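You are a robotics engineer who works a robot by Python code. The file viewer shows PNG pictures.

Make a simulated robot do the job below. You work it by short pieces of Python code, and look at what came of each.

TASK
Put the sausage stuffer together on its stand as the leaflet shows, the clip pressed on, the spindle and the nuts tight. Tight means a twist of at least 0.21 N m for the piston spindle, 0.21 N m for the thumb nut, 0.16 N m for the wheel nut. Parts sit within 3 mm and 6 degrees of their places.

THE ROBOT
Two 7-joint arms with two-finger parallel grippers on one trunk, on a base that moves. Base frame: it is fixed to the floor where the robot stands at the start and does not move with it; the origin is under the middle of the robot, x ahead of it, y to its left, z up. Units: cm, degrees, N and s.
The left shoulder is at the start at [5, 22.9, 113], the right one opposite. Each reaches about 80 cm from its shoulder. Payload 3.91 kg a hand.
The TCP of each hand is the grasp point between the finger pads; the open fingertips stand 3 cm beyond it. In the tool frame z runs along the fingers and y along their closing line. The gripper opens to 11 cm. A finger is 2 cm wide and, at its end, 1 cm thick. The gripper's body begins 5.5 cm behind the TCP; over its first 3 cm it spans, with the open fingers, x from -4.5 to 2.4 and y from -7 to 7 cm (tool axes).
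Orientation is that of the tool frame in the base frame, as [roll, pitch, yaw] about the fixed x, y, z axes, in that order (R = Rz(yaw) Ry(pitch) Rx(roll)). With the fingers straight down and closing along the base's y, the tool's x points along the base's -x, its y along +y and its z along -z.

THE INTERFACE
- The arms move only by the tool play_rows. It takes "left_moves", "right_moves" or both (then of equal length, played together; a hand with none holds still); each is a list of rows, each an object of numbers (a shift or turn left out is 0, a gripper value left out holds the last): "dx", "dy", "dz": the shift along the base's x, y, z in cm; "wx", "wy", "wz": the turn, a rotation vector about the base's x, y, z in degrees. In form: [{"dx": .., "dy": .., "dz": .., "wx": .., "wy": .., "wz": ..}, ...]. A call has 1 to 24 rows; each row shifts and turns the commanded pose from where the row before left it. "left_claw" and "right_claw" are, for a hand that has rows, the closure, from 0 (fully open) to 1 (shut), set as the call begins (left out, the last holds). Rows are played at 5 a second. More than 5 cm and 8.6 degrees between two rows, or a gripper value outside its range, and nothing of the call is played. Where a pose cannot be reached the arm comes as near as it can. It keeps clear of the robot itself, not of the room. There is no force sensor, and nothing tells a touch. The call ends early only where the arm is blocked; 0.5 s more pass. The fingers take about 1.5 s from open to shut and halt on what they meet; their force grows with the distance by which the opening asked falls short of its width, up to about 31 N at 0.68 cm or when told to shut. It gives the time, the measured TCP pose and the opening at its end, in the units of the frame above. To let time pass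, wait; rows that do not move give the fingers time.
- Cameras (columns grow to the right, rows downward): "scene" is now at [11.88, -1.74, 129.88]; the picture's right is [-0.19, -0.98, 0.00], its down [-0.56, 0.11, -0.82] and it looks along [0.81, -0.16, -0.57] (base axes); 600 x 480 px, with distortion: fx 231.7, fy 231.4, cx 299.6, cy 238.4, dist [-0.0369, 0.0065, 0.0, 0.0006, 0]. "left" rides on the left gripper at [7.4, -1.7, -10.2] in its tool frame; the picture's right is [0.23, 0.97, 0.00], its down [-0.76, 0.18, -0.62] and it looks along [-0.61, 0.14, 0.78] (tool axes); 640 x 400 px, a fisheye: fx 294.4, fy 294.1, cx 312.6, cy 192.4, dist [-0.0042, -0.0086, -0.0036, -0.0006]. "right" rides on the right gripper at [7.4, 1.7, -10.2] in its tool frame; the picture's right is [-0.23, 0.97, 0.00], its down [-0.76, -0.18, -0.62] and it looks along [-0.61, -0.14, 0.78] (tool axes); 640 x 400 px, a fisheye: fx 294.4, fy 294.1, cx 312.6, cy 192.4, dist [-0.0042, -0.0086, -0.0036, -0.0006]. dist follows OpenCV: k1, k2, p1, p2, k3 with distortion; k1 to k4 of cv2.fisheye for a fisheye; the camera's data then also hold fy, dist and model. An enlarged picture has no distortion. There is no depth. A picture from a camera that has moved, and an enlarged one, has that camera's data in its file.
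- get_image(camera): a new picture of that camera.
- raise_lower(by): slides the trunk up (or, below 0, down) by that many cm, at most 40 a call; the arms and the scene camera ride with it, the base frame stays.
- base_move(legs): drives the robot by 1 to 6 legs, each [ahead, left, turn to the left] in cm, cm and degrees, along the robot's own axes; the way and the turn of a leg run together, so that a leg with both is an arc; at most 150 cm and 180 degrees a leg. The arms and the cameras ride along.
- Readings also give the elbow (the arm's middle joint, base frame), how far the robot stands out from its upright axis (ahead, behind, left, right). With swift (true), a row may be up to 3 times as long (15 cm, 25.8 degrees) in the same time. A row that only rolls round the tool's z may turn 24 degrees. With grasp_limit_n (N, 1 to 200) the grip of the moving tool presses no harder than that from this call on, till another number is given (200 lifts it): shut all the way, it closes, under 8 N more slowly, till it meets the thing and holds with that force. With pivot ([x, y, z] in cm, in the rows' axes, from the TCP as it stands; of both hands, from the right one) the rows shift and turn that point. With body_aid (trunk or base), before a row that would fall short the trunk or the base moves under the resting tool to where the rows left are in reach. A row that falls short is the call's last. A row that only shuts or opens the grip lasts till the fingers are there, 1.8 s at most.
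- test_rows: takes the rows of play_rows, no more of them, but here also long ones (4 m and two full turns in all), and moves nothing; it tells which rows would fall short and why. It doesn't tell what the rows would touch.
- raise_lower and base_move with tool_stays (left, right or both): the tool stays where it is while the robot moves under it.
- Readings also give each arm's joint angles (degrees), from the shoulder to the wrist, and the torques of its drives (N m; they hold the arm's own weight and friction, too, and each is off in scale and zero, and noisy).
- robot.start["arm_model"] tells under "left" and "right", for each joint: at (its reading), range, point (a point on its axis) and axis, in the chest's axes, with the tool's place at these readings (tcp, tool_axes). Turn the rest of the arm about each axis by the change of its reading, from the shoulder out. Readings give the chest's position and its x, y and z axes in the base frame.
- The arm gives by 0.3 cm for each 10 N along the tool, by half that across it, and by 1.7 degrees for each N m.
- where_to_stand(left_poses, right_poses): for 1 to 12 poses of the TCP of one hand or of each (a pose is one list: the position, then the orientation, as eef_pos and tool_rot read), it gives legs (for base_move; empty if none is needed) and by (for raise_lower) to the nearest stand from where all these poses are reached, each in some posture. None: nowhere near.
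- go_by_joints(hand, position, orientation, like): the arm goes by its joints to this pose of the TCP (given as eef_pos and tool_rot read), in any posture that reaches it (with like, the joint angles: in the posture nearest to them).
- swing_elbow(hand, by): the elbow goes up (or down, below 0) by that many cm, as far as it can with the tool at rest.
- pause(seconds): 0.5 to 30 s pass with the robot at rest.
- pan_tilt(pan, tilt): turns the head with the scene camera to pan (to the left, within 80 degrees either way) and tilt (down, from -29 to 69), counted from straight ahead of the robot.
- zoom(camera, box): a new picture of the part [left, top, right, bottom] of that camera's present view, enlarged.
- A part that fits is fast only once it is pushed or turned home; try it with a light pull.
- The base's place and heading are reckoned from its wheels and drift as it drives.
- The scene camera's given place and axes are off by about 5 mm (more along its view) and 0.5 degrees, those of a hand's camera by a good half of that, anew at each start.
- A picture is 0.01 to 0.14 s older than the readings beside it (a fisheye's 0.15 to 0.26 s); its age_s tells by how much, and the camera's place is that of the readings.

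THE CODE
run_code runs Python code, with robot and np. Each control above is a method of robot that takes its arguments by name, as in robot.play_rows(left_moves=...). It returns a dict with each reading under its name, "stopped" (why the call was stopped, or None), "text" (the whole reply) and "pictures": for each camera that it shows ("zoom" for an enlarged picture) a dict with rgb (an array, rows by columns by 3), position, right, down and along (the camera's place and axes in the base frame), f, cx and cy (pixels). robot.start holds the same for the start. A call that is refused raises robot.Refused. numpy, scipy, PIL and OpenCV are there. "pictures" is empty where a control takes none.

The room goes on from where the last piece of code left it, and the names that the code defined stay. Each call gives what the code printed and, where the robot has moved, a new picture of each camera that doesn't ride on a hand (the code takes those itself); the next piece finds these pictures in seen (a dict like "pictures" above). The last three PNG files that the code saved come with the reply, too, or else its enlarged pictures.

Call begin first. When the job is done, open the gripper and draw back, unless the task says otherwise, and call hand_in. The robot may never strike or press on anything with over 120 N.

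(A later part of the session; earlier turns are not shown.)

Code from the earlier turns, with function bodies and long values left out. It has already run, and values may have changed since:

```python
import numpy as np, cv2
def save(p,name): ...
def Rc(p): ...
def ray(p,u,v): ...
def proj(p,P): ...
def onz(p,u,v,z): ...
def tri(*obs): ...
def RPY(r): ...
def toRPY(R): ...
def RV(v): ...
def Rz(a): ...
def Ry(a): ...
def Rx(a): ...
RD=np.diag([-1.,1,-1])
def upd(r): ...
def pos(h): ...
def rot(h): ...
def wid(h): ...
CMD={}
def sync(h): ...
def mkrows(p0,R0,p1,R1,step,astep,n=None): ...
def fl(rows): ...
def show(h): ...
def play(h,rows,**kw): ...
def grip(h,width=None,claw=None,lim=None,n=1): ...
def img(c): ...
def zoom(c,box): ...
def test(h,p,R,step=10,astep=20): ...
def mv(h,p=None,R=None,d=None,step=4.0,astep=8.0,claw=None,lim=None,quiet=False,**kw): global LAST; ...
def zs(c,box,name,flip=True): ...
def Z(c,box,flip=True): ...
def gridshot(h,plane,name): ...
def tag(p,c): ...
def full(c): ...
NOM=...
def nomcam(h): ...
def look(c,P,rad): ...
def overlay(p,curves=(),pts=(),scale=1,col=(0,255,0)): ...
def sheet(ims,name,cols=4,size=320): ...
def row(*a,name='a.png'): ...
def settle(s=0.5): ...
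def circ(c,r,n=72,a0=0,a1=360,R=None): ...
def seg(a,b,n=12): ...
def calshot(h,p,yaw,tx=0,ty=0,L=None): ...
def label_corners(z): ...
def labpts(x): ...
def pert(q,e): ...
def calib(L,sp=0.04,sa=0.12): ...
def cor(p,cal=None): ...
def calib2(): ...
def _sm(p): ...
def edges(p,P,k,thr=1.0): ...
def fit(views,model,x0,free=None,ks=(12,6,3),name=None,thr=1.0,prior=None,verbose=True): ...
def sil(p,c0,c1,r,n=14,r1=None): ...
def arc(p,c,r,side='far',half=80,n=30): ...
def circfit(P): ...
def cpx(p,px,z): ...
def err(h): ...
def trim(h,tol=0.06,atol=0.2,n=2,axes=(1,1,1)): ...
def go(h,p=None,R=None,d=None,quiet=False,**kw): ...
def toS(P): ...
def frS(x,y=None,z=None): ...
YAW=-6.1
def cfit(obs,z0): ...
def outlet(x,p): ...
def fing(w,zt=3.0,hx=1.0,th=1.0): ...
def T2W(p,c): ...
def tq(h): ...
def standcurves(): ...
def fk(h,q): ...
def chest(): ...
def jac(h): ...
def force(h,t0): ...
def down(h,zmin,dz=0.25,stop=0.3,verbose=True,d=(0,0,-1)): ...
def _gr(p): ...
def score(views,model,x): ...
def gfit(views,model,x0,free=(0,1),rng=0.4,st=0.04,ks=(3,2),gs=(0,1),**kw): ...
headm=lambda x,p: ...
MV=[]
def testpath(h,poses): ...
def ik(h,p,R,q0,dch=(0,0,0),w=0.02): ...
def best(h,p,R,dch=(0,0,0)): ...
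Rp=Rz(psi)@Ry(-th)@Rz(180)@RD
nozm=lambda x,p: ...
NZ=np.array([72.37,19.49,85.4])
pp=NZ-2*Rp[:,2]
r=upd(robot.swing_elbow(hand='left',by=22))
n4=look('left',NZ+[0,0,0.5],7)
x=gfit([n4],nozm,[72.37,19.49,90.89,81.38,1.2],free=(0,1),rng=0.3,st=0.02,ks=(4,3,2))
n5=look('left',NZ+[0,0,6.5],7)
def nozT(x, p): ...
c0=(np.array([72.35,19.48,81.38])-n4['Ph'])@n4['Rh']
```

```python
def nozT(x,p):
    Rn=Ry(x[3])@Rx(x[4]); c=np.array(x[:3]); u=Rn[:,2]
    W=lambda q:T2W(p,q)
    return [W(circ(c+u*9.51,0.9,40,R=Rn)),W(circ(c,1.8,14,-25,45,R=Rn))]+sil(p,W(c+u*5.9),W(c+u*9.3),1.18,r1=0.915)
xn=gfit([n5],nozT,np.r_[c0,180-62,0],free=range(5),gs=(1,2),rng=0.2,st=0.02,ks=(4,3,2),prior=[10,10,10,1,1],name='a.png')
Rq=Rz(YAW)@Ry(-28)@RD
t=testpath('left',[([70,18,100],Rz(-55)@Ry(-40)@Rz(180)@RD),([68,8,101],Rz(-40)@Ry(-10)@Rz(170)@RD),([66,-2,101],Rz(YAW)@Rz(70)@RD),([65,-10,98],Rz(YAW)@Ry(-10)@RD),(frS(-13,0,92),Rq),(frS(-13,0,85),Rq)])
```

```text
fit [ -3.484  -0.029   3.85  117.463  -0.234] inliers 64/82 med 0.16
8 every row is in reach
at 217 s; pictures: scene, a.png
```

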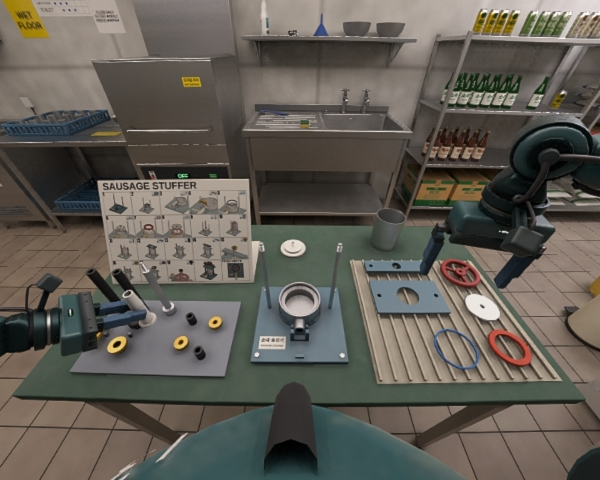

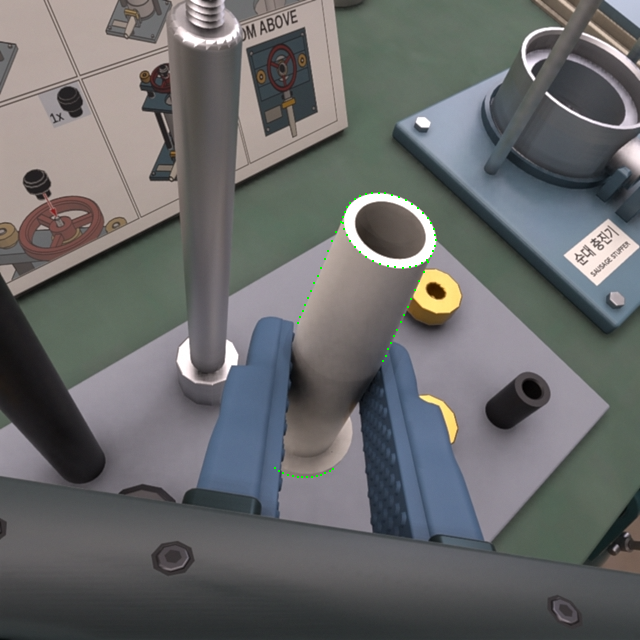

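```python
mv('left',[69,18,100],Rz(-55)@Ry(-40)@Rz(180)@RD,step=2.5)
mv('left',[67,8,101],Rz(-40)@Ry(-10)@Rz(170)@RD,step=3)
mv('left',[65,-2,101],Rz(YAW)@Rz(70)@RD,step=3)
mv('left',[64,-10,98],Rz(YAW)@Ry(-10)@RD,step=3)
Rq=Rz(YAW)@Ry(-27.7)@RD; cN=np.array([-3.47,0,3.9])
print('axis',Rz(-YAW)@Rq@Ry(117.7)[:,2])
def nozpose(x,y,z): return frS(x,y,z)-Rq@cN
go('left',nozpose(-8.05,0.03,87.3),Rq,step=2)
grip('right',3)
mv('right',frS(-6,-20,93),Rz(YAW)@RD,step=3); settle()
a=look('left',frS(-8,0,85),4); b=look('right',frS(-8,0,85),4)
row(a,b)
```

```text
left pos [68.83 18.14 99.91] rpy [-179.7  -40.   -55. ] w 2.29 err [-0.17  0.14 -0.09] q [ 30. 108. -46. 130. -63.  33. -38.]
left pos [ 66.87   8.15 100.81] rpy [-178.3   -9.9  -50.1] w 2.29 err [-0.13  0.15 -0.19] q [  49.   58.  -40.  135. -102.  105.   20.]
left pos [ 64.97  -1.91 101.13] rpy [-180.    -0.2 -115.9] w 2.29 err [-0.03  0.09  0.13] q [ 82.  40. -76. 126. -90. 101. -24.]
left pos [64.1  -9.84 97.96] rpy [-179.9   10.   173.7] w 2.29 err [ 0.1   0.16 -0.04] q [  83.   24.  -86.  125. -105.   96.  -81.]
axis [-1.  0.  0.]
left [ 63.49 -14.42  89.33] err [-0.12 -0.11  0.19] [-0.12 -0.29  0.35] w 2.29 q [  76.   12. -103.  122. -136.   95.  -67.]
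right width 2.97
right pos [ 68.3  -34.68  93.19] rpy [-179.5    0.1  173.8] w 2.97 err [-0.08  0.28  0.19] q [ 106.   47. -122.  114.  -88.   68. -116.]
at 230 s; pictures: scene, a.png
```

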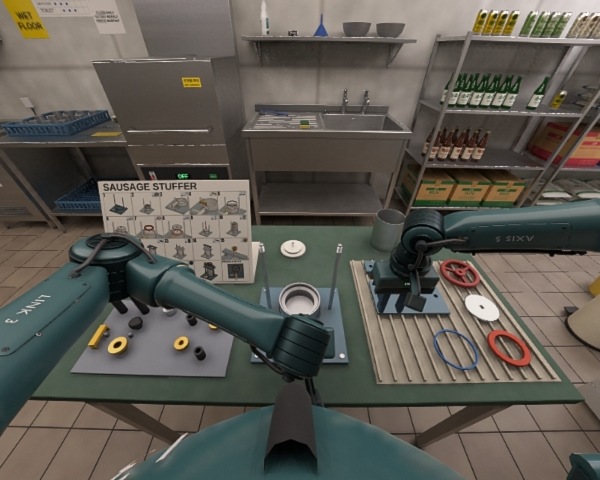

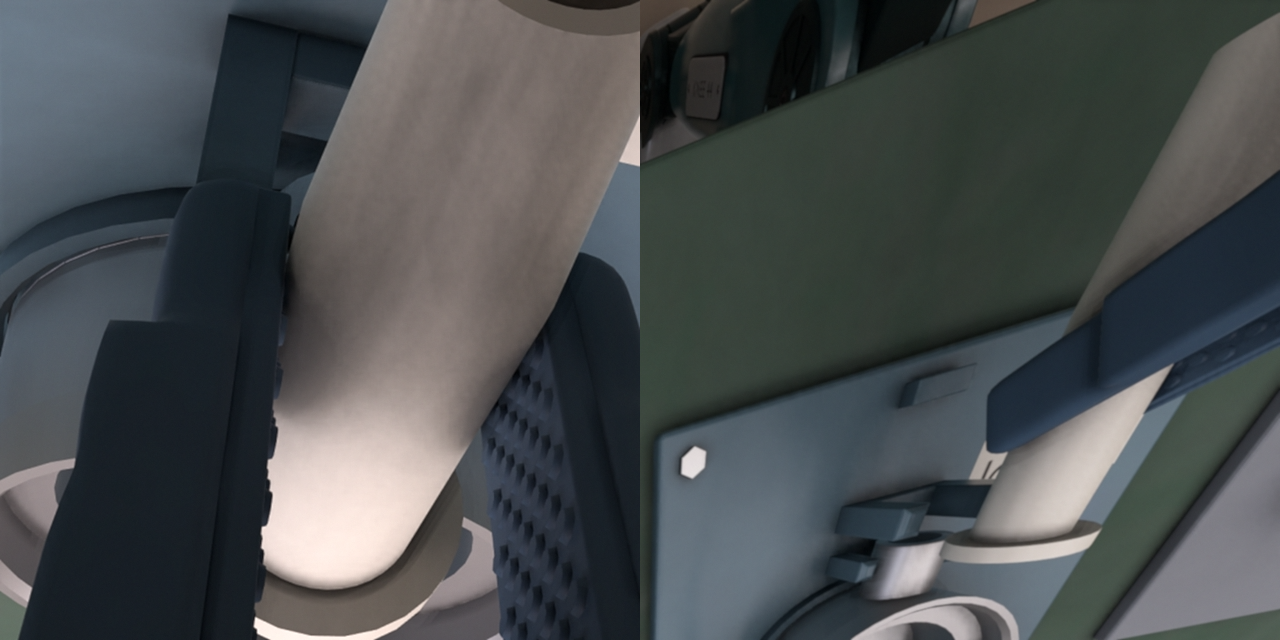

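```python
src8=r'''
def upright(p,P,rad,size=640,up=(0,0,1)):
    P=np.array(P,float); al=P-p['position']; D=np.linalg.norm(al); al/=D
    ri=np.cross(al,up); ri/=np.linalg.norm(ri); dn=np.cross(al,ri)
    q={k:v for k,v in p.items() if k not in('sm','gx','gy','fy','dist','model')}; f=size/2*D/rad
    q.update(right=ri,down=dn,along=al,f=f,cx=size/2-0.5,cy=size/2-0.5)
    K0=np.array([[p['f'],0,p['cx']],[0,p['f'],p['cy']],[0,0,1]]); K1=np.array([[f,0,q['cx']],[0,f,q['cy']],[0,0,1]])
    H=K1@Rc(q)@Rc(p).T@np.linalg.inv(K0)
    q['rgb']=cv2.warpPerspective(p['rgb'],H,(size,size),flags=cv2.INTER_CUBIC); return q
def ulook(c,P,rad,k=1.25,**kw): return upright(look(c,P,rad*k),P,rad,**kw)
def campose(h,cam,R): return np.array(cam,float)-R@NOM[h][0]
'''
open('up.py','w').write(src8); exec(src8)
Ro=Rz(YAW)@Ry(15)@RD
mv('right',campose('right',frS(-7.8,-19,99),Ro),Ro,step=2); settle()
b=ulook('right',frS(-8,0,85),4.5)
print(toS(b['position']))
def forkc():
    o=[]
    for s in(1,-1):
        for xx in(-8.07,-9.2): o.append(frS(seg([xx,s*2.2,81.1],[xx,s*2.2,84.8])))
    return o
def nozW(h='left'):
    Rn=rot(h)@Ry(117.7); c=pos(h)+rot(h)@cN
    return [circ(c,1.8,40,R=Rn),circ(c-0.4*Rn[:,2],1.8,40,R=Rn)]
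row(b,overlay(b,forkc()[2:]+nozW()))
```

```text
right pos [ 71.03 -35.78  87.26] rpy [-179.5  -15.2  173.5] w 2.97 err [0.03 0.16 0.03] q [  95.   39. -120.   92.  -74.   73. -133.]
[ -7.82 -18.97  99.56]
at 232 s; pictures: scene, a.png
```

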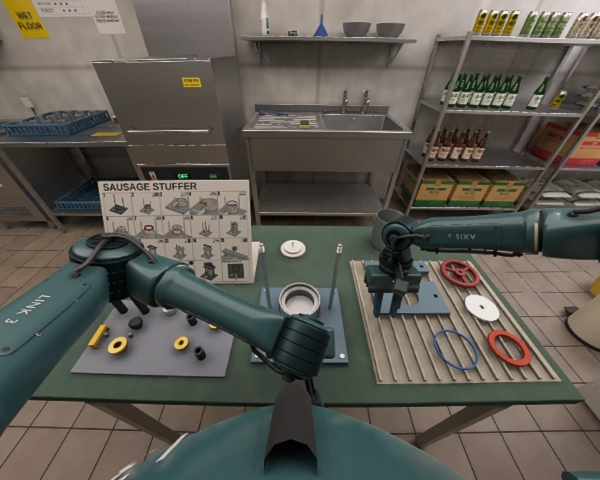

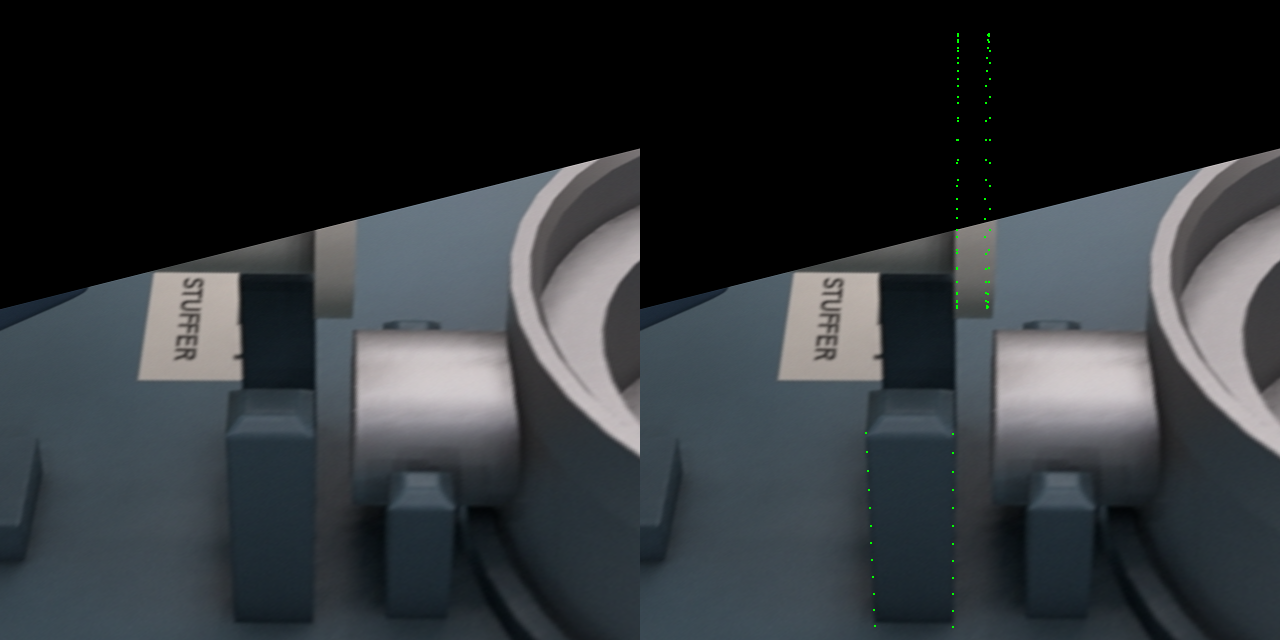

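```python
mv('right',campose('right',frS(-7.8,-15,103),Ro),Ro,step=2)
mv('left',d=Rz(YAW)@[-0.05,0,-0.8],step=0.4); settle()
b0=ulook('right',frS(-8,0,85),3.5,k=1.6)
down('left',CMD['left'][0][2]-0.9,dz=0.15,stop=0.35); settle()
b1=ulook('right',frS(-8,0,85),3.5,k=1.6)
row(b0,b1)
```

```text
right pos [ 71.49 -31.97  91.36] rpy [-179.4  -15.1  173.5] w 2.97 err [ 0.07 -0.    0.13] q [  99.   34. -118.   94.  -71.   76. -128.]
left pos [ 63.46 -14.48  88.62] rpy [-179.9   27.5  174.4] w 2.29 err [-0.1  -0.18  0.28] q [  75.   12. -104.  121. -137.   94.  -67.]
z 88.23 e [-0.05 -0.16  0.04] w [-0.07  0.21  0.45] F [-0. -0. -0.]
z 88.14 e [-0.03 -0.04  0.1 ] w [-0.07  0.21  0.45] F [ 0.2 -2.3 -0.5]
z 88.08 e [-0.15 -0.04  0.19] w [0.01 0.1  0.5 ] F [0.2 1.1 1.1]
z 88.04 e [-0.16 -0.03  0.3 ] w [-0.27 -0.07  0.36] F [0.4 0.  4.7]
z 87.90 e [-0.16 -0.09  0.31] w [-0.14 -0.49  0.55] F [-0.1  2.6  6.2]
z 87.69 e [-0.07 -0.09  0.25] w [-0.19 -0.08  0.31] F [ 0.8 -3.7  2.7]
at 238 s; pictures: scene, a.png
```

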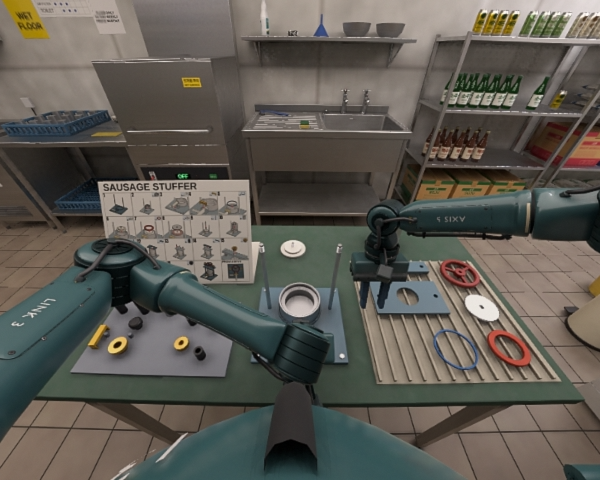

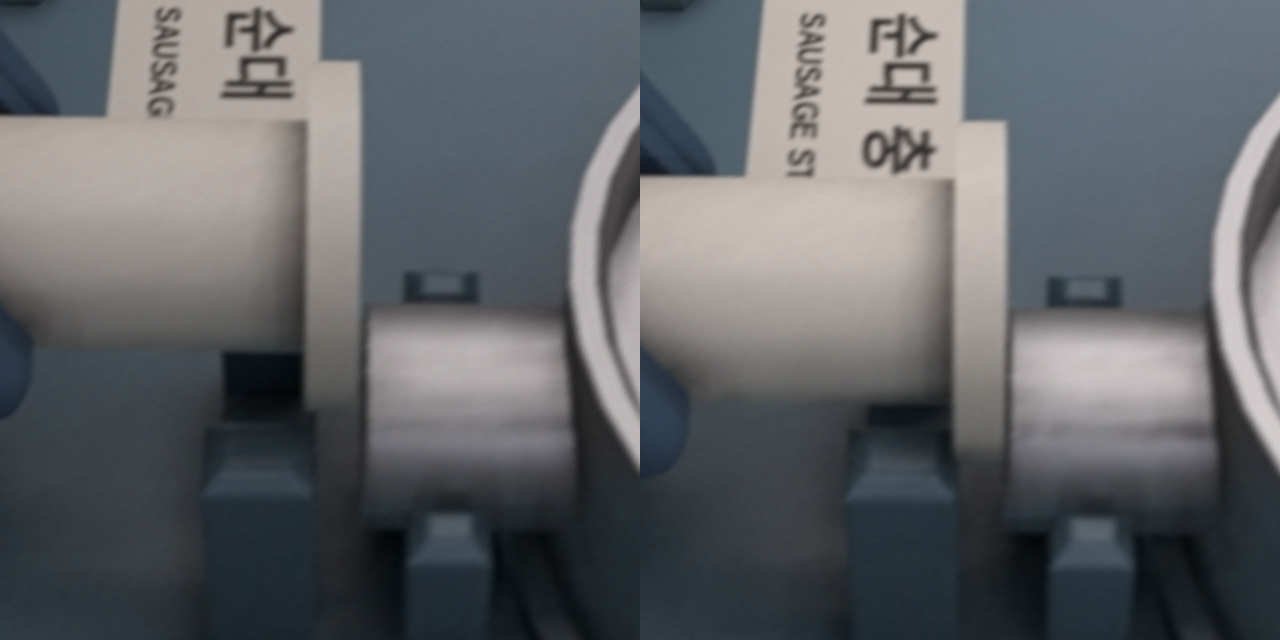

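```python
mv('left',d=Rz(YAW)@[0.08,0.05,0],quiet=True)
print(nozpose(-8.05,0,83.15))
down('left',84.6,dz=0.25,stop=0.42); settle()
b1=ulook('right',frS(-10,0,83.5),6,k=1.4)
row(b1,look('left',frS(-10,0,83),6))
```

```text
[ 63.61 -14.34  84.99]
z 87.43 e [0.01 0.01 0.24] w [0.02 0.2  0.4 ] F [-0. -0. -0.]
z 87.15 e [-0.21 -0.06  0.21] w [-0.07  0.21  0.35] F [-0.1  0.1  0.7]
z 86.74 e [ 0.   -0.04  0.05] w [-0.07  0.21  0.35] F [-0.1 -0.3 -0.5]
z 86.51 e [-0.26 -0.06  0.07] w [-0.07  0.21  0.35] F [-0.4 -0.3 -0.2]
z 86.28 e [-0.18 -0.06  0.09] w [-0.07  0.21  0.35] F [-0.2  0.1  0.3]
z 85.90 e [-0.17 -0.02 -0.04] w [-0.07  0.21  0.35] F [-0.1 -0.6  0.5]
z 85.77 e [-0.14 -0.04  0.08] w [ 0.  -0.   0.4] F [ 2.6 -0.6  0.1]
z 85.53 e [-0.02  0.01  0.09] w [0.03 0.3  0.4 ] F [ 0.5 -0.2 -0.3]
z 85.12 e [-0.02 -0.04 -0.07] w [0.03 0.3  0.4 ] F [ 0.5 -0.   0.5]
z 85.18 e [-0.1  -0.12  0.24] w [-0.08  0.11  0.55] F [ 1.  -0.7  0.9]
z 85.17 e [-0.11 -0.13  0.48] w [-0.09  0.01  0.55] F [0.1 1.6 9. ]
at 245 s; pictures: scene, a.png
```

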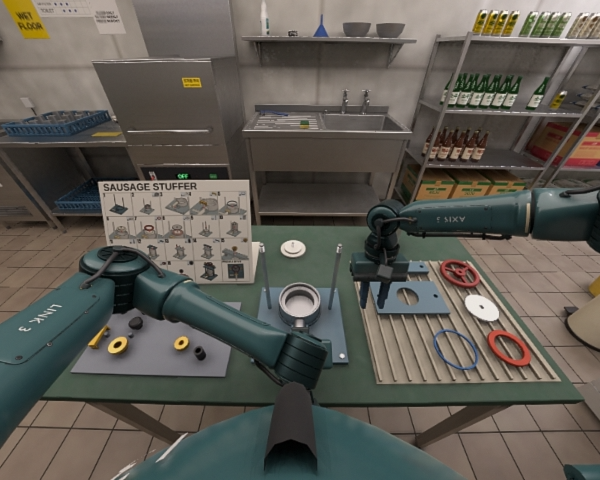

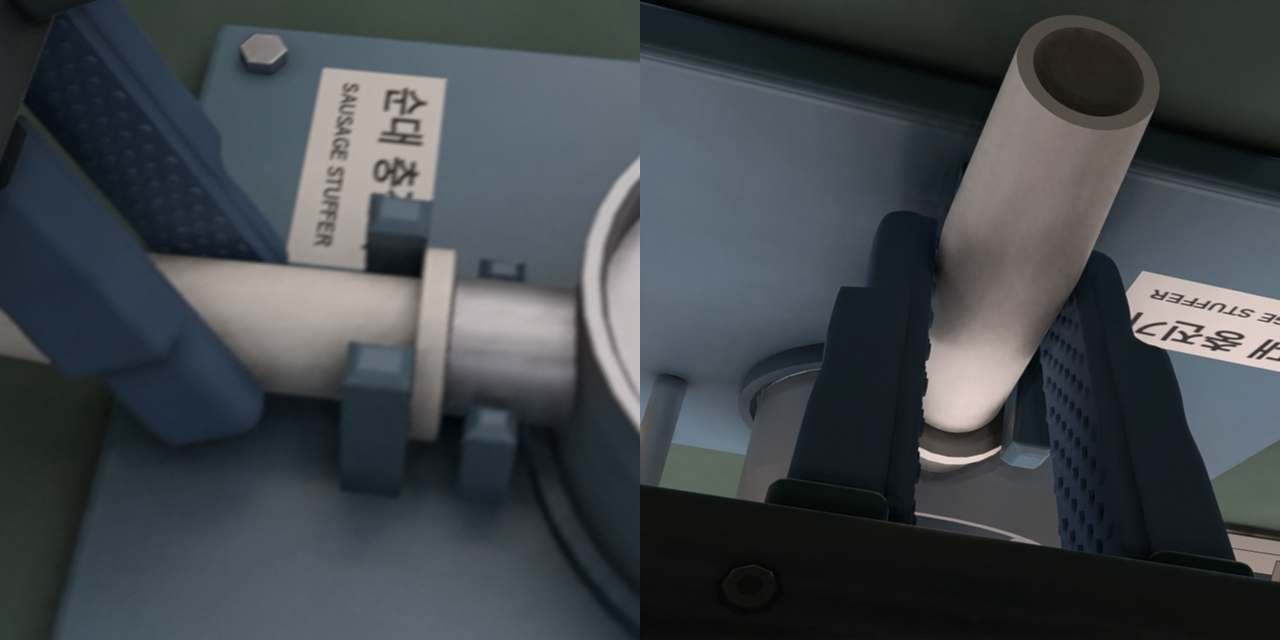

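```python
mv('left',d=[0,0,0.3],quiet=True)
grip('left',4.2)
mv('left',d=[0,0,4],step=1); mv('left',d=[0,0,5],step=2)
mv('left',frS(-13,0,97),Rz(YAW)@RD,step=2); settle()
b1=ulook('right',frS(-11,0,83.2),7,k=1.4); a1=look('left',frS(-12,0,83),7)
def nozS(x,p):
    Rn=Rz(YAW)@Rz(x[4])@Ry(-90+x[3]); c=frS(*x[:3]); u=Rn[:,2]
    return sil(p,c+u*1.5,c+u*5.3,1.2)+sil(p,c+u*5.9,c+u*9.3,1.18,r1=0.915)+[circ(c+u*9.51,0.9,10,-50,50,R=Rn),circ(c,1.8,10,-50,50,R=Rn)]
x=fit([a1,b1],nozS,[-8.0,0,83.2,0,0],ks=(8,4,2),name='a.png')
```

```text
left width 4.19
left pos [ 63.43 -14.4   89.17] rpy [-179.9   27.5  174.2] w 4.19 err [-0.22 -0.14  0.18] q [  76.   12. -104.  122. -136.   94.  -67.]
left pos [ 63.52 -14.35  94.02] rpy [-179.8   27.5  174.2] w 4.19 err [-0.13 -0.09  0.03] q [  80.   13.  -97.  125. -128.   99.  -68.]
left pos [ 63.34 -14.3   96.97] rpy [179.7  -0.1 173.9] w 4.19 err [-0.2   0.03 -0.03] q [ 80.  15. -84. 112. -98.  98. -84.]
fit [-8.104 -0.044 83.291 -0.496  0.765] inliers 62/152 med 0.07
at 250 s; pictures: scene, a.png
```

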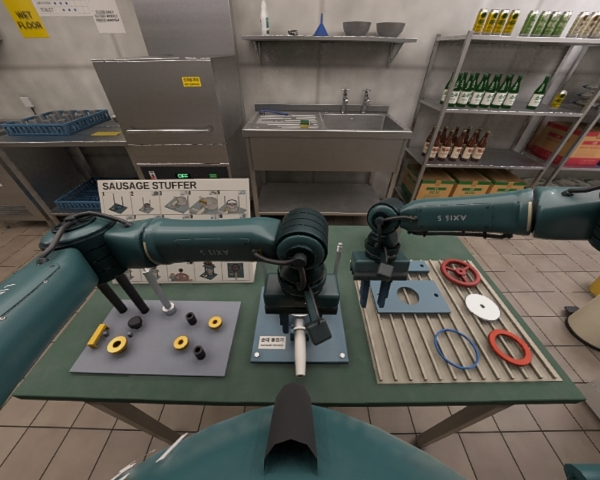

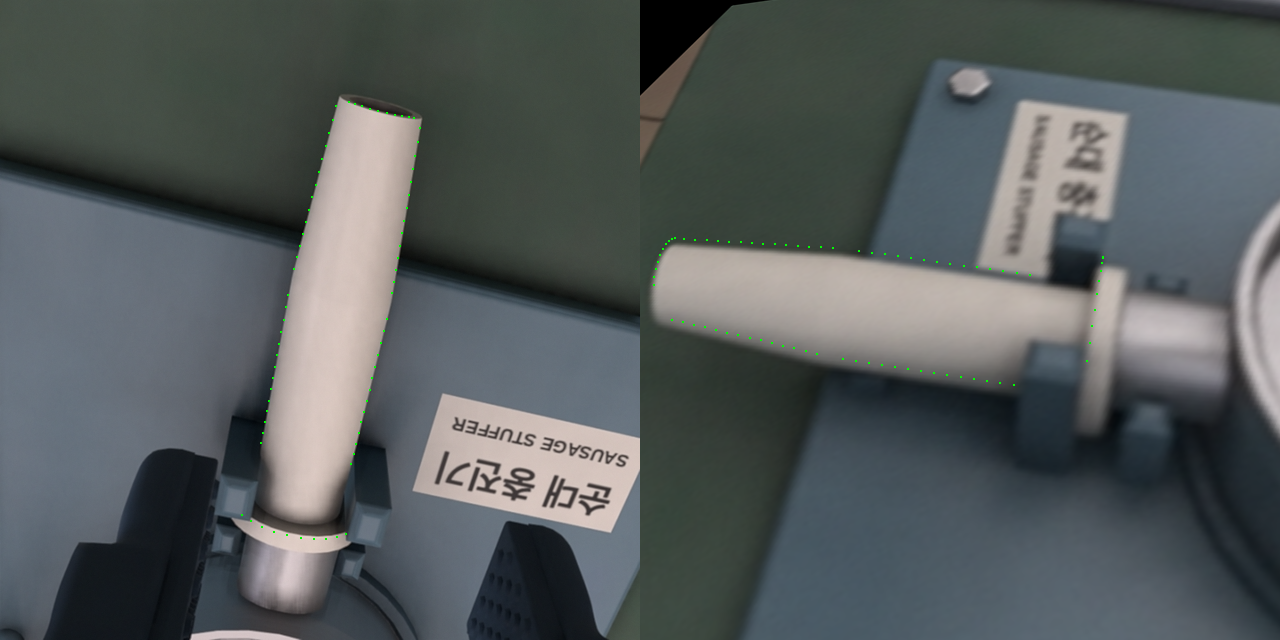

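```python
mv('right',frS(-6,-24,100),Rz(YAW)@RD,step=3)
mv('left',[64,0,106],Rz(20)@RD,step=3)
grip('left',7)
mv('left',[70,30,104],Rz(90)@RD,step=3); settle()
c1=look('left',[72.3,33,82],4.5); s1=look('left',[80,31.6,90],9)
mv('left',[68,33,96],Rz(90)@RD,step=2); settle()
c2=look('left',[72.3,33,82],4.5)
mv('left',[68,33,96],Rz(175)@RD,step=2) if 0 else None
row(c1,c2); row(s1,name='b.png')
```

```text
right pos [ 67.93 -38.85 100.03] rpy [-179.9   -0.2  173.8] w 2.97 err [-0.02  0.09  0.03] q [ 115.   56. -119.  116.  -80.   78. -124.]
left pos [ 63.77  -0.08 106.12] rpy [-179.9    0.1 -159.8] w 4.19 err [-0.23 -0.08  0.12] q [ 92.  44. -77. 129. -80. 100. -68.]
left width 6.95
left pos [ 70.11  29.97 103.98] rpy [179.9   0.1 -89.5] w 6.95 err [ 0.11 -0.03 -0.02] q [ 83.  88. -74. 111. -87.  99. -60.]
left pos [67.73 32.89 96.12] rpy [179.7   0.1 -89.7] w 6.95 err [-0.27 -0.11  0.12] q [ 75.  95. -81. 113. -91.  84. -66.]
at 259 s; pictures: scene, a.png, b.png
```

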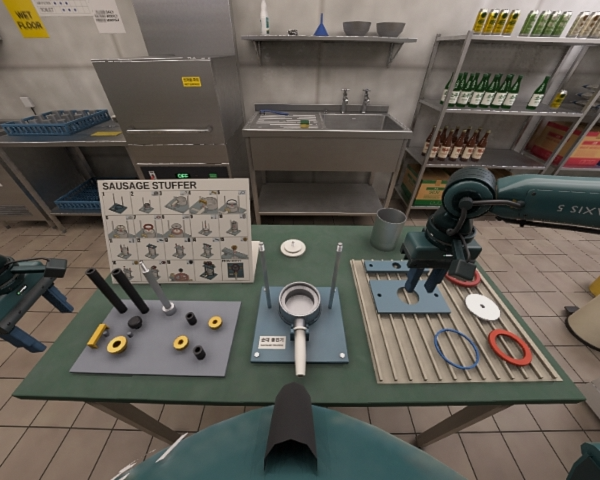

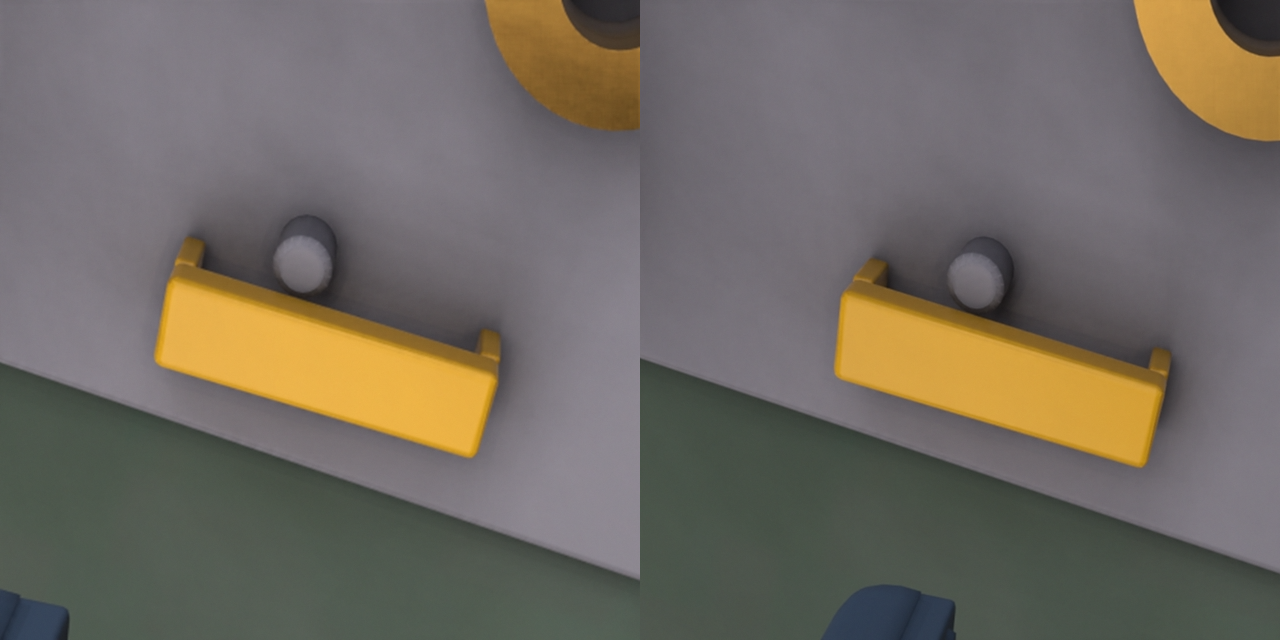

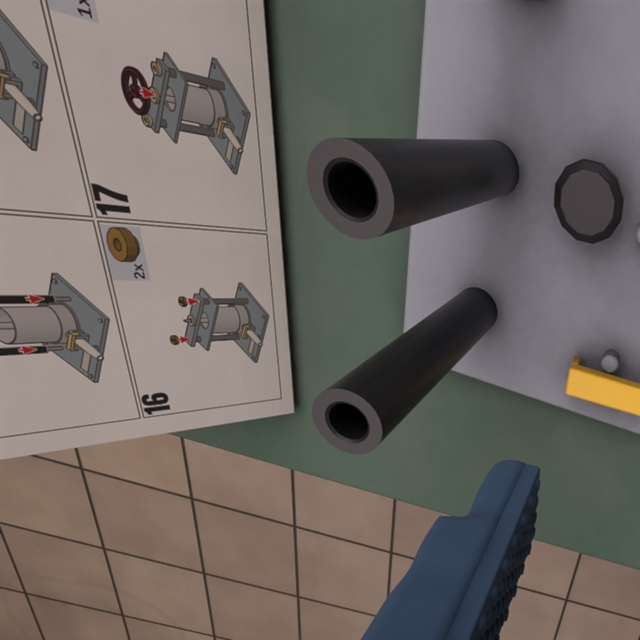

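```python
for pa,pb in [((156,363),(836,376)),((473,458),(1143,467)),((497,375),(1165,386)),((172,278),(843,292)),((183,238),(868,258)),((501,334),(1171,353))]:
    print(tri((c1,*pa),(c2,pb[0]-640,pb[1])))
def clipm(x,p):
    L,Wd=x[4]/2,x[5]/2; T=lambda q:np.array(q)@Rz(x[3]).T+x[:3]
    return [T(seg([-L+.2,Wd,0],[L-.2,Wd,0],20)),T(seg([L,-Wd+.2,0],[L,Wd-.2,0],8)),T(seg([-L,-Wd+.2,0],[-L,Wd-.2,0],8)),T(seg([-L+.2,-Wd,0],[L-.2,-Wd,0],20))]
xc=fit([c1,c2],clipm,[72.25,32.95,82.9,0,5.2,1.4],ks=(15,8,4,2),name='a.png')
sv=MV[0]
print(tri((s1,348,419),(sv,394,626)) , 'mat0 check')
for nm,(u,v) in dict(s1=(348,419),s2=(350,188)).items():
    for zz in (95,96): print(nm,onz(s1,u,v,zz))
print(onz(s1,470,311,80.9),onz(s1,493,167,80.9))
```

```text
(array([75.19, 34.25, 81.01]), [0.05, 0.05])
(array([69.71, 35.23, 79.21]), [0.06, 0.06])
(array([69.61, 33.66, 79.27]), [0.1, 0.1])
(array([75.07, 32.76, 81.35]), [0.06, 0.06])
(array([75.17, 32.79, 79.01]), [0.09, 0.09])
(array([69.6 , 33.45, 77.8 ]), [0.08, 0.08])
fit [72.413 33.685 80.916 -3.348  5.596  1.689] inliers 56/112 med 0.08
(array([79.2 , 27.7 , 97.35]), [2.65, 2.65]) mat0 check
s1 [80.58 31.78 95.  ]
s1 [80.14 31.29 96.  ]
s2 [79.94 25.43 95.  ]
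s2 [79.53 25.28 96.  ]
[80.39 31.42 80.9 ] [79.55 25.3  80.9 ]
at 259 s; pictures: a.png
```

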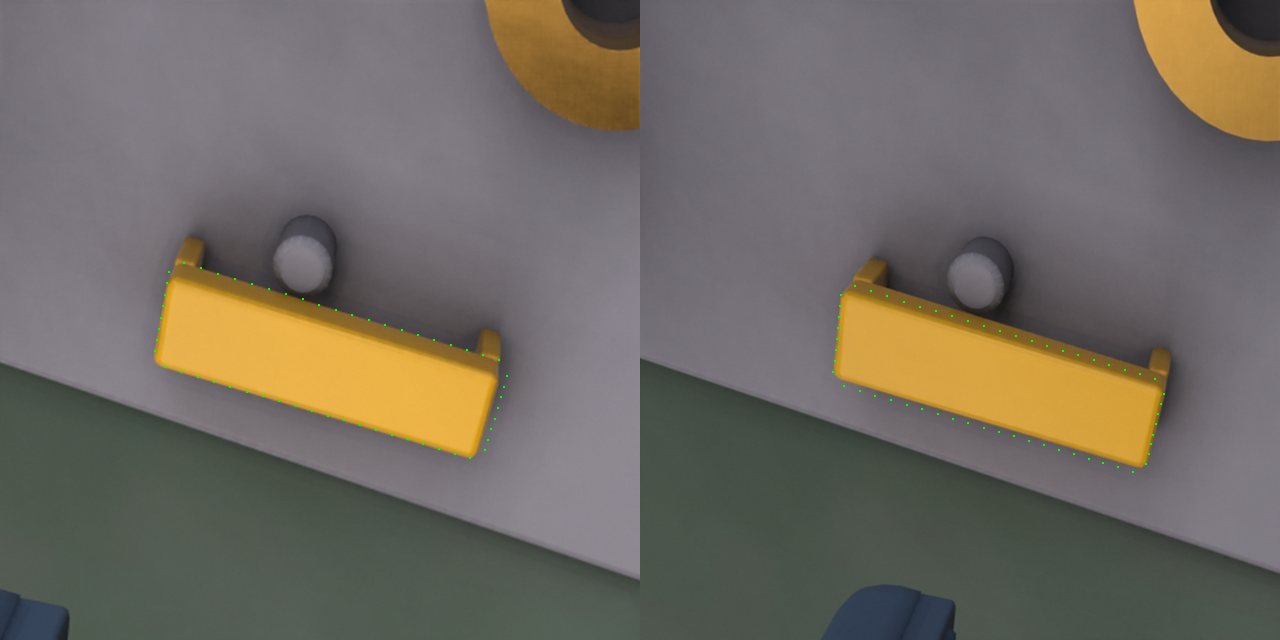

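```python
mv('left',[68,33,96],Rz(170)@RD,step=2,quiet=True)
mv('left',[69,32,96],Rz(250)@RD,step=2); settle()
c3=look('left',[72.3,33,82],4.5)
def clipm(x,p):
    L,Wd=x[4]/2,x[5]/2; T=lambda q:np.array(q)@Rz(x[3]).T+x[:3]
    s=np.sign(((p['position']-x[:3])@Rz(x[3]))[1]); s2=np.sign(((p['position']-x[:3])@Rz(x[3]))[0])
    return [T(seg([-L+.3,-s*Wd,-.04],[L-.3,-s*Wd,-.04],20)),T(seg([-L+.5,s*Wd,-x[6]],[L-.5,s*Wd,-x[6]],20)),T(seg([L,-Wd+.2,-.06],[L,Wd-.2,-.06],8)),T(seg([-L,-Wd+.2,-.06],[-L,Wd-.2,-.06],8))]
xc=gfit([c1,c2,c3],clipm,[72.2,32.95,82.7,-3,5.2,1.4,0.5],free=range(7),gs=(1,2),rng=0.6,st=0.05,ks=(10,6,3,2))
row(overlay(c2,clipm(xc,c2)),overlay(c3,clipm(xc,c3)))
```

```text
left pos [68.84 31.84 96.09] rpy [179.8  -0.2  70.4] w 6.95 err [-0.16 -0.16  0.09] q [ 68.  93. -74. 112. -91.  84.  96.]
fit [72.262 33.098 82.324 -3.353  5.315  1.684 -0.499] inliers 81/168 med 0.07
at 264 s; pictures: scene, a.png
```

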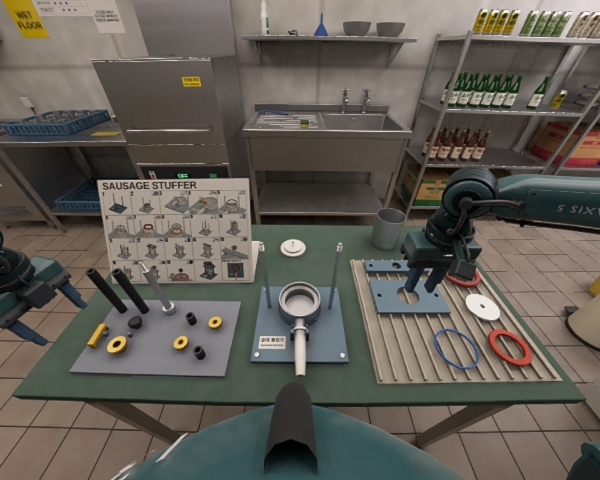

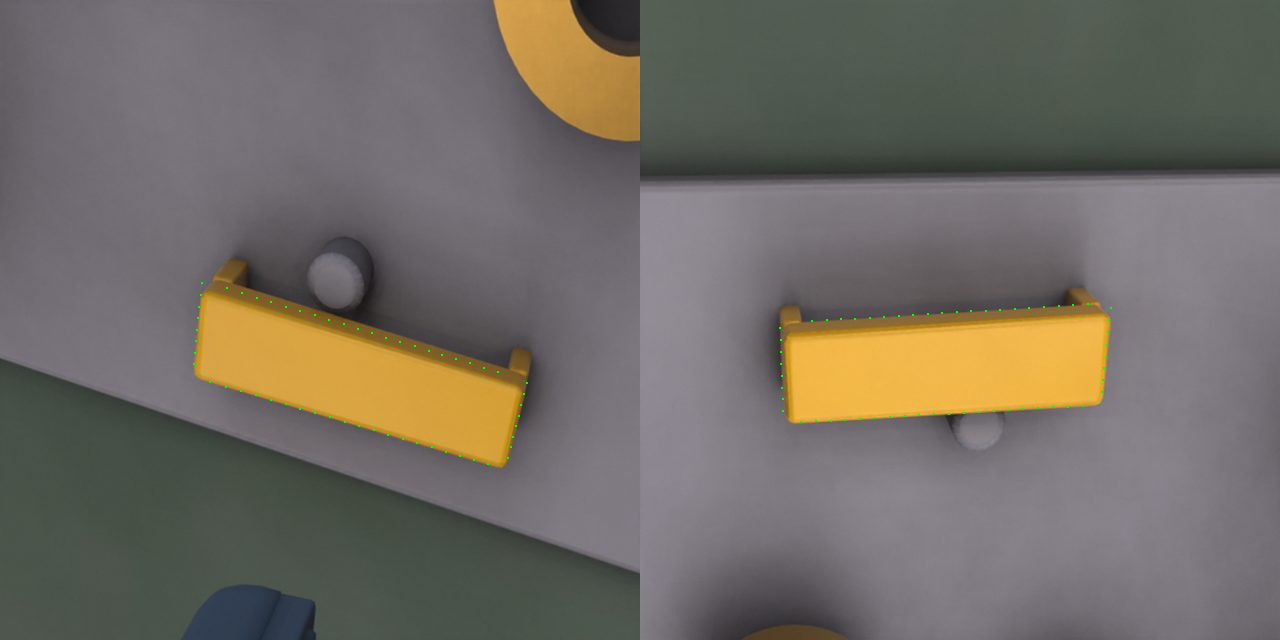

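```python
C=[]
for pa,pb in [((196,376),(1110,316)),((503,467),(787,333)),((525,386),(790,422)),((203,292),(1102,403))]:
    X,e=tri((c2,*pa),(c3,pb[0]-640,pb[1])); print(X,e); C.append(X)
C=np.array(C); CP=C.mean(0); d=(C[0]+C[3]-C[1]-C[2])/2; CY=np.degrees(np.arctan2(d[1],d[0])); print(CP,CY,np.linalg.norm(d),np.linalg.norm(C[0]+C[1]-C[2]-C[3])/2)
for p,px in ((c2,[(228,258),(247,262),(531,353),(513,349)]),(c3,[(781-640,308),(799-640,307),(1069-640,290),(1088-640,290)])): print([((onz(p,u,v,80.9)-CP)@Rz(CY))[:2] for u,v in px])
z=look('scene',pos('left')+[0,0,6],12) if 0 else None
```

```text
[74.81 33.59 82.77] [0.02, 0.02]
[69.73 33.91 82.71] [0.02, 0.02]
[69.63 32.54 82.69] [0.04, 0.04]
[74.76 32.28 82.79] [0.01, 0.01]
[72.23 33.08 82.74] -3.2476576095953535 5.11512505151604 1.3429287911562433
[array([ 2.58, -0.73]), array([ 2.27, -0.76]), array([-2.61, -0.72]), array([-2.3, -0.7])]
[array([-2.58,  0.66]), array([-2.27,  0.66]), array([2.28, 0.66]), array([2.6 , 0.64])]
at 264 s; pictures: none, as the robot has not moved
```

```python
mv('left',[68,33,97],Rz(170)@RD,step=2,quiet=True)
mv('left',[70,33,97],Rz(90+CY)@RD,step=2,quiet=True)
grip('left',6.4)
go('left',[72.15,33.08,91],step=1.5)
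go('left',[72.2,33.08,86.3],step=1.5); settle()
c4=look('left',CP,4.5)
def cliptop(x,p):
    L,Wd=2.56,0.67; T=lambda q:np.array(q)@Rz(x[3]).T+x[:3]
    s=np.sign(((p['position']-x[:3])@Rz(x[3]))[1])
    return [T(seg([-L+.3,-s*Wd,0],[L-.3,-s*Wd,0],20)),T(seg([-L+.5,s*0.7,-.55],[L-.5,s*0.7,-.55],20)),T(seg([L,-Wd+.2,0],[L,Wd-.2,0],8)),T(seg([-L,-Wd+.2,0],[-L,Wd-.2,0],8))]
x=gfit([c4],cliptop,np.r_[CP,CY],free=(0,1),rng=0.2,st=0.02); print((x[:3]-c4['Ph'])@c4['Rh'])
row(overlay(c4,cliptop(x,c4)),ulook('scene',[76,32,90],12))
```

```text
left width 6.36
left [72.08 33.14 91.23] err [-0.07  0.06  0.23] [-0.18  0.31 -0.05] w 6.36 q [ 57.  86. -70. 102. -94.  79. -72.]
left [72.13 32.95 86.31] err [-0.07 -0.13  0.01] [-0.08  0.31 -0.05] w 6.36 q [ 53.  83. -72.  99. -97.  72. -71.]
fit [72.392 32.968 82.74  -3.248] inliers 1/56 med 0.00
[-0.01 -0.28  3.55]
at 275 s; pictures: scene, a.png
```

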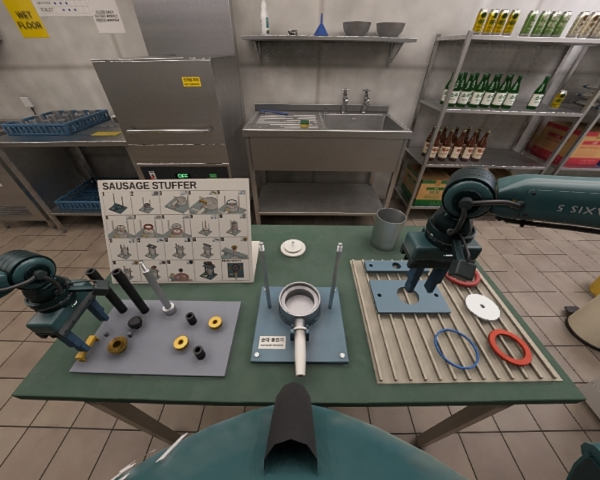

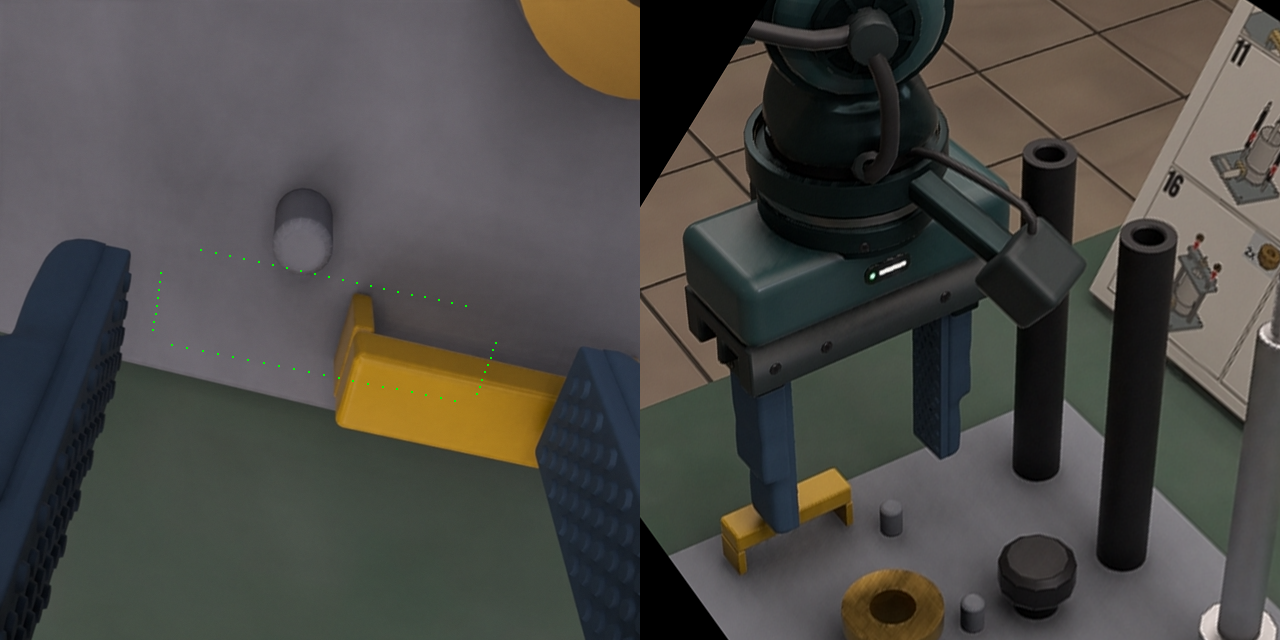

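```python
mv('left',[71.5,33.08,90],step=1); settle()
c5=look('left',CP+[-2.5,0.5,0],5)
px=[(338,425),(358,345)]
print([onz(c4,u,v,82.74) for u,v in px])
x=gfit([c5],cliptop,np.r_[69.5,33.7,82.74,CY],free=(0,1,3),rng=0.6,st=0.04,ks=(6,3,2)); 
zb2=zoom('scene',[60,255,240,385])
row(overlay(c5,cliptop(x,c5)),zb2)
```

```text
left pos [71.32 32.96 89.99] rpy [179.7   0.  -93.3] w 6.36 err [-0.18 -0.12 -0.01] q [ 55.  86. -70. 103. -95.  76. -71.]
[array([71.93, 34.53, 82.74]), array([71.88, 33.03, 82.74])]
fit [69.26  34.09  82.74  -3.034] inliers 21/56 med 0.16
at 276 s; pictures: scene, a.png
```

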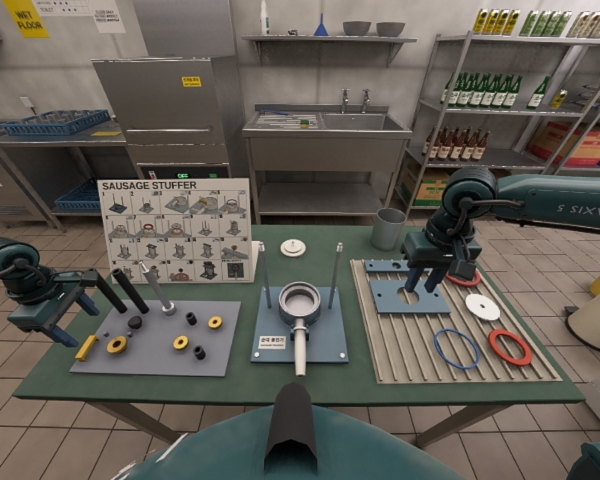

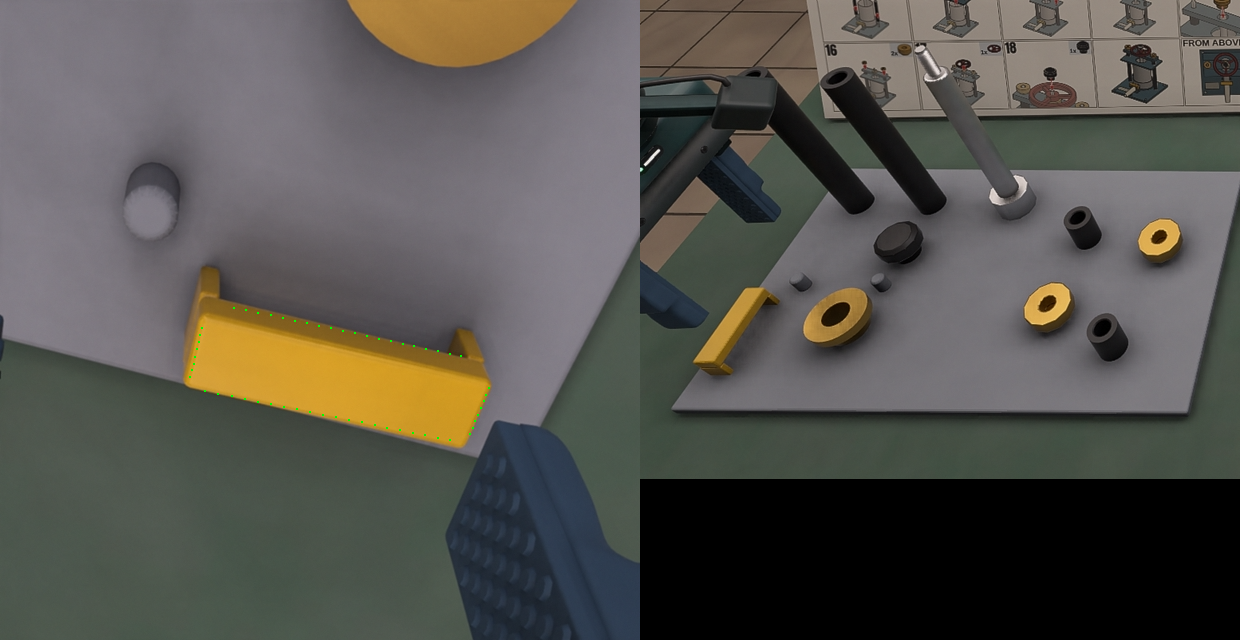

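```python
CP=np.array([69.3,34.1,82.74])
go('left',[CP[0],CP[1],88.5],step=1.5)
go('left',[CP[0],CP[1],86.3],step=1.0); settle()
c4=look('left',CP,4.5)
x=gfit([c4],cliptop,np.r_[CP,CY],free=(0,1),rng=0.3,st=0.02,ks=(5,3)); print((x[:3]-c4['Ph'])@c4['Rh'])
row(overlay(c4,cliptop(x,c4)))
```

```text
left [69.58 34.13 88.58] err [0.28 0.03 0.08] [0.31 0.08 0.05] w 6.36 q [ 52.  90. -71. 105. -95.  72. -71.]
left [69.25 34.23 86.12] err [-0.05  0.13 -0.18] [-0.39  0.12 -0.05] w 6.36 q [ 50.  89. -73. 103. -96.  68. -72.]
fit [69.4   33.997 82.74  -3.248] inliers 20/56 med 0.43
[ 0.2  -0.14  3.4 ]
at 281 s; pictures: scene, a.png
```

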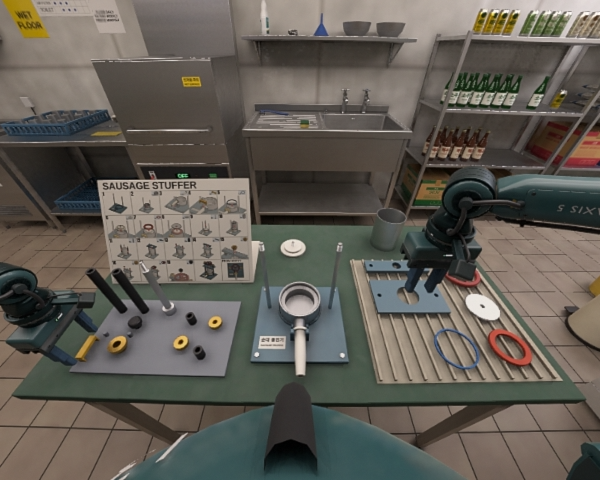

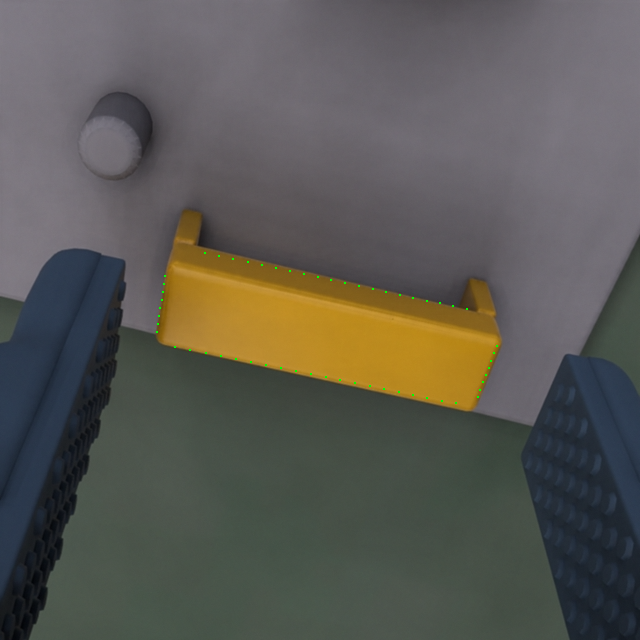

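```python
mv('left',[69.38,34.02,84.4],step=0.5)
grip('left',claw=1,lim=30)
mv('left',d=[0,0,3],step=1); settle()
c6=look('left',CP+[0,0,3],4.5)
x=gfit([c6],lambda x,p:cliptop(x,p)[:2],np.r_[pos('left')[:2],85.74,CY],free=(1,3),rng=0.3,st=0.02,ks=(5,3)); print((x[:3]-c6['Ph'])@c6['Rh'])
row(overlay(c6,cliptop(x,c6)))
```

```text
left pos [69.33 34.05 84.5 ] rpy [179.9  -0.4 -93.3] w 6.36 err [-0.05  0.03  0.1 ] q [ 48.  87. -74. 102. -97.  66. -72.]
left width 5.11
left pos [69.23 34.08 87.42] rpy [179.9  -0.4 -93.3] w 5.11 err [-0.15  0.06  0.02] q [ 50.  90. -71. 104. -95.  70. -72.]
fit [69.46  34.001 85.74  -4.201] inliers 17/40 med 0.03
[ 0.07 -0.23  1.71]
at 285 s; pictures: scene, a.png
```

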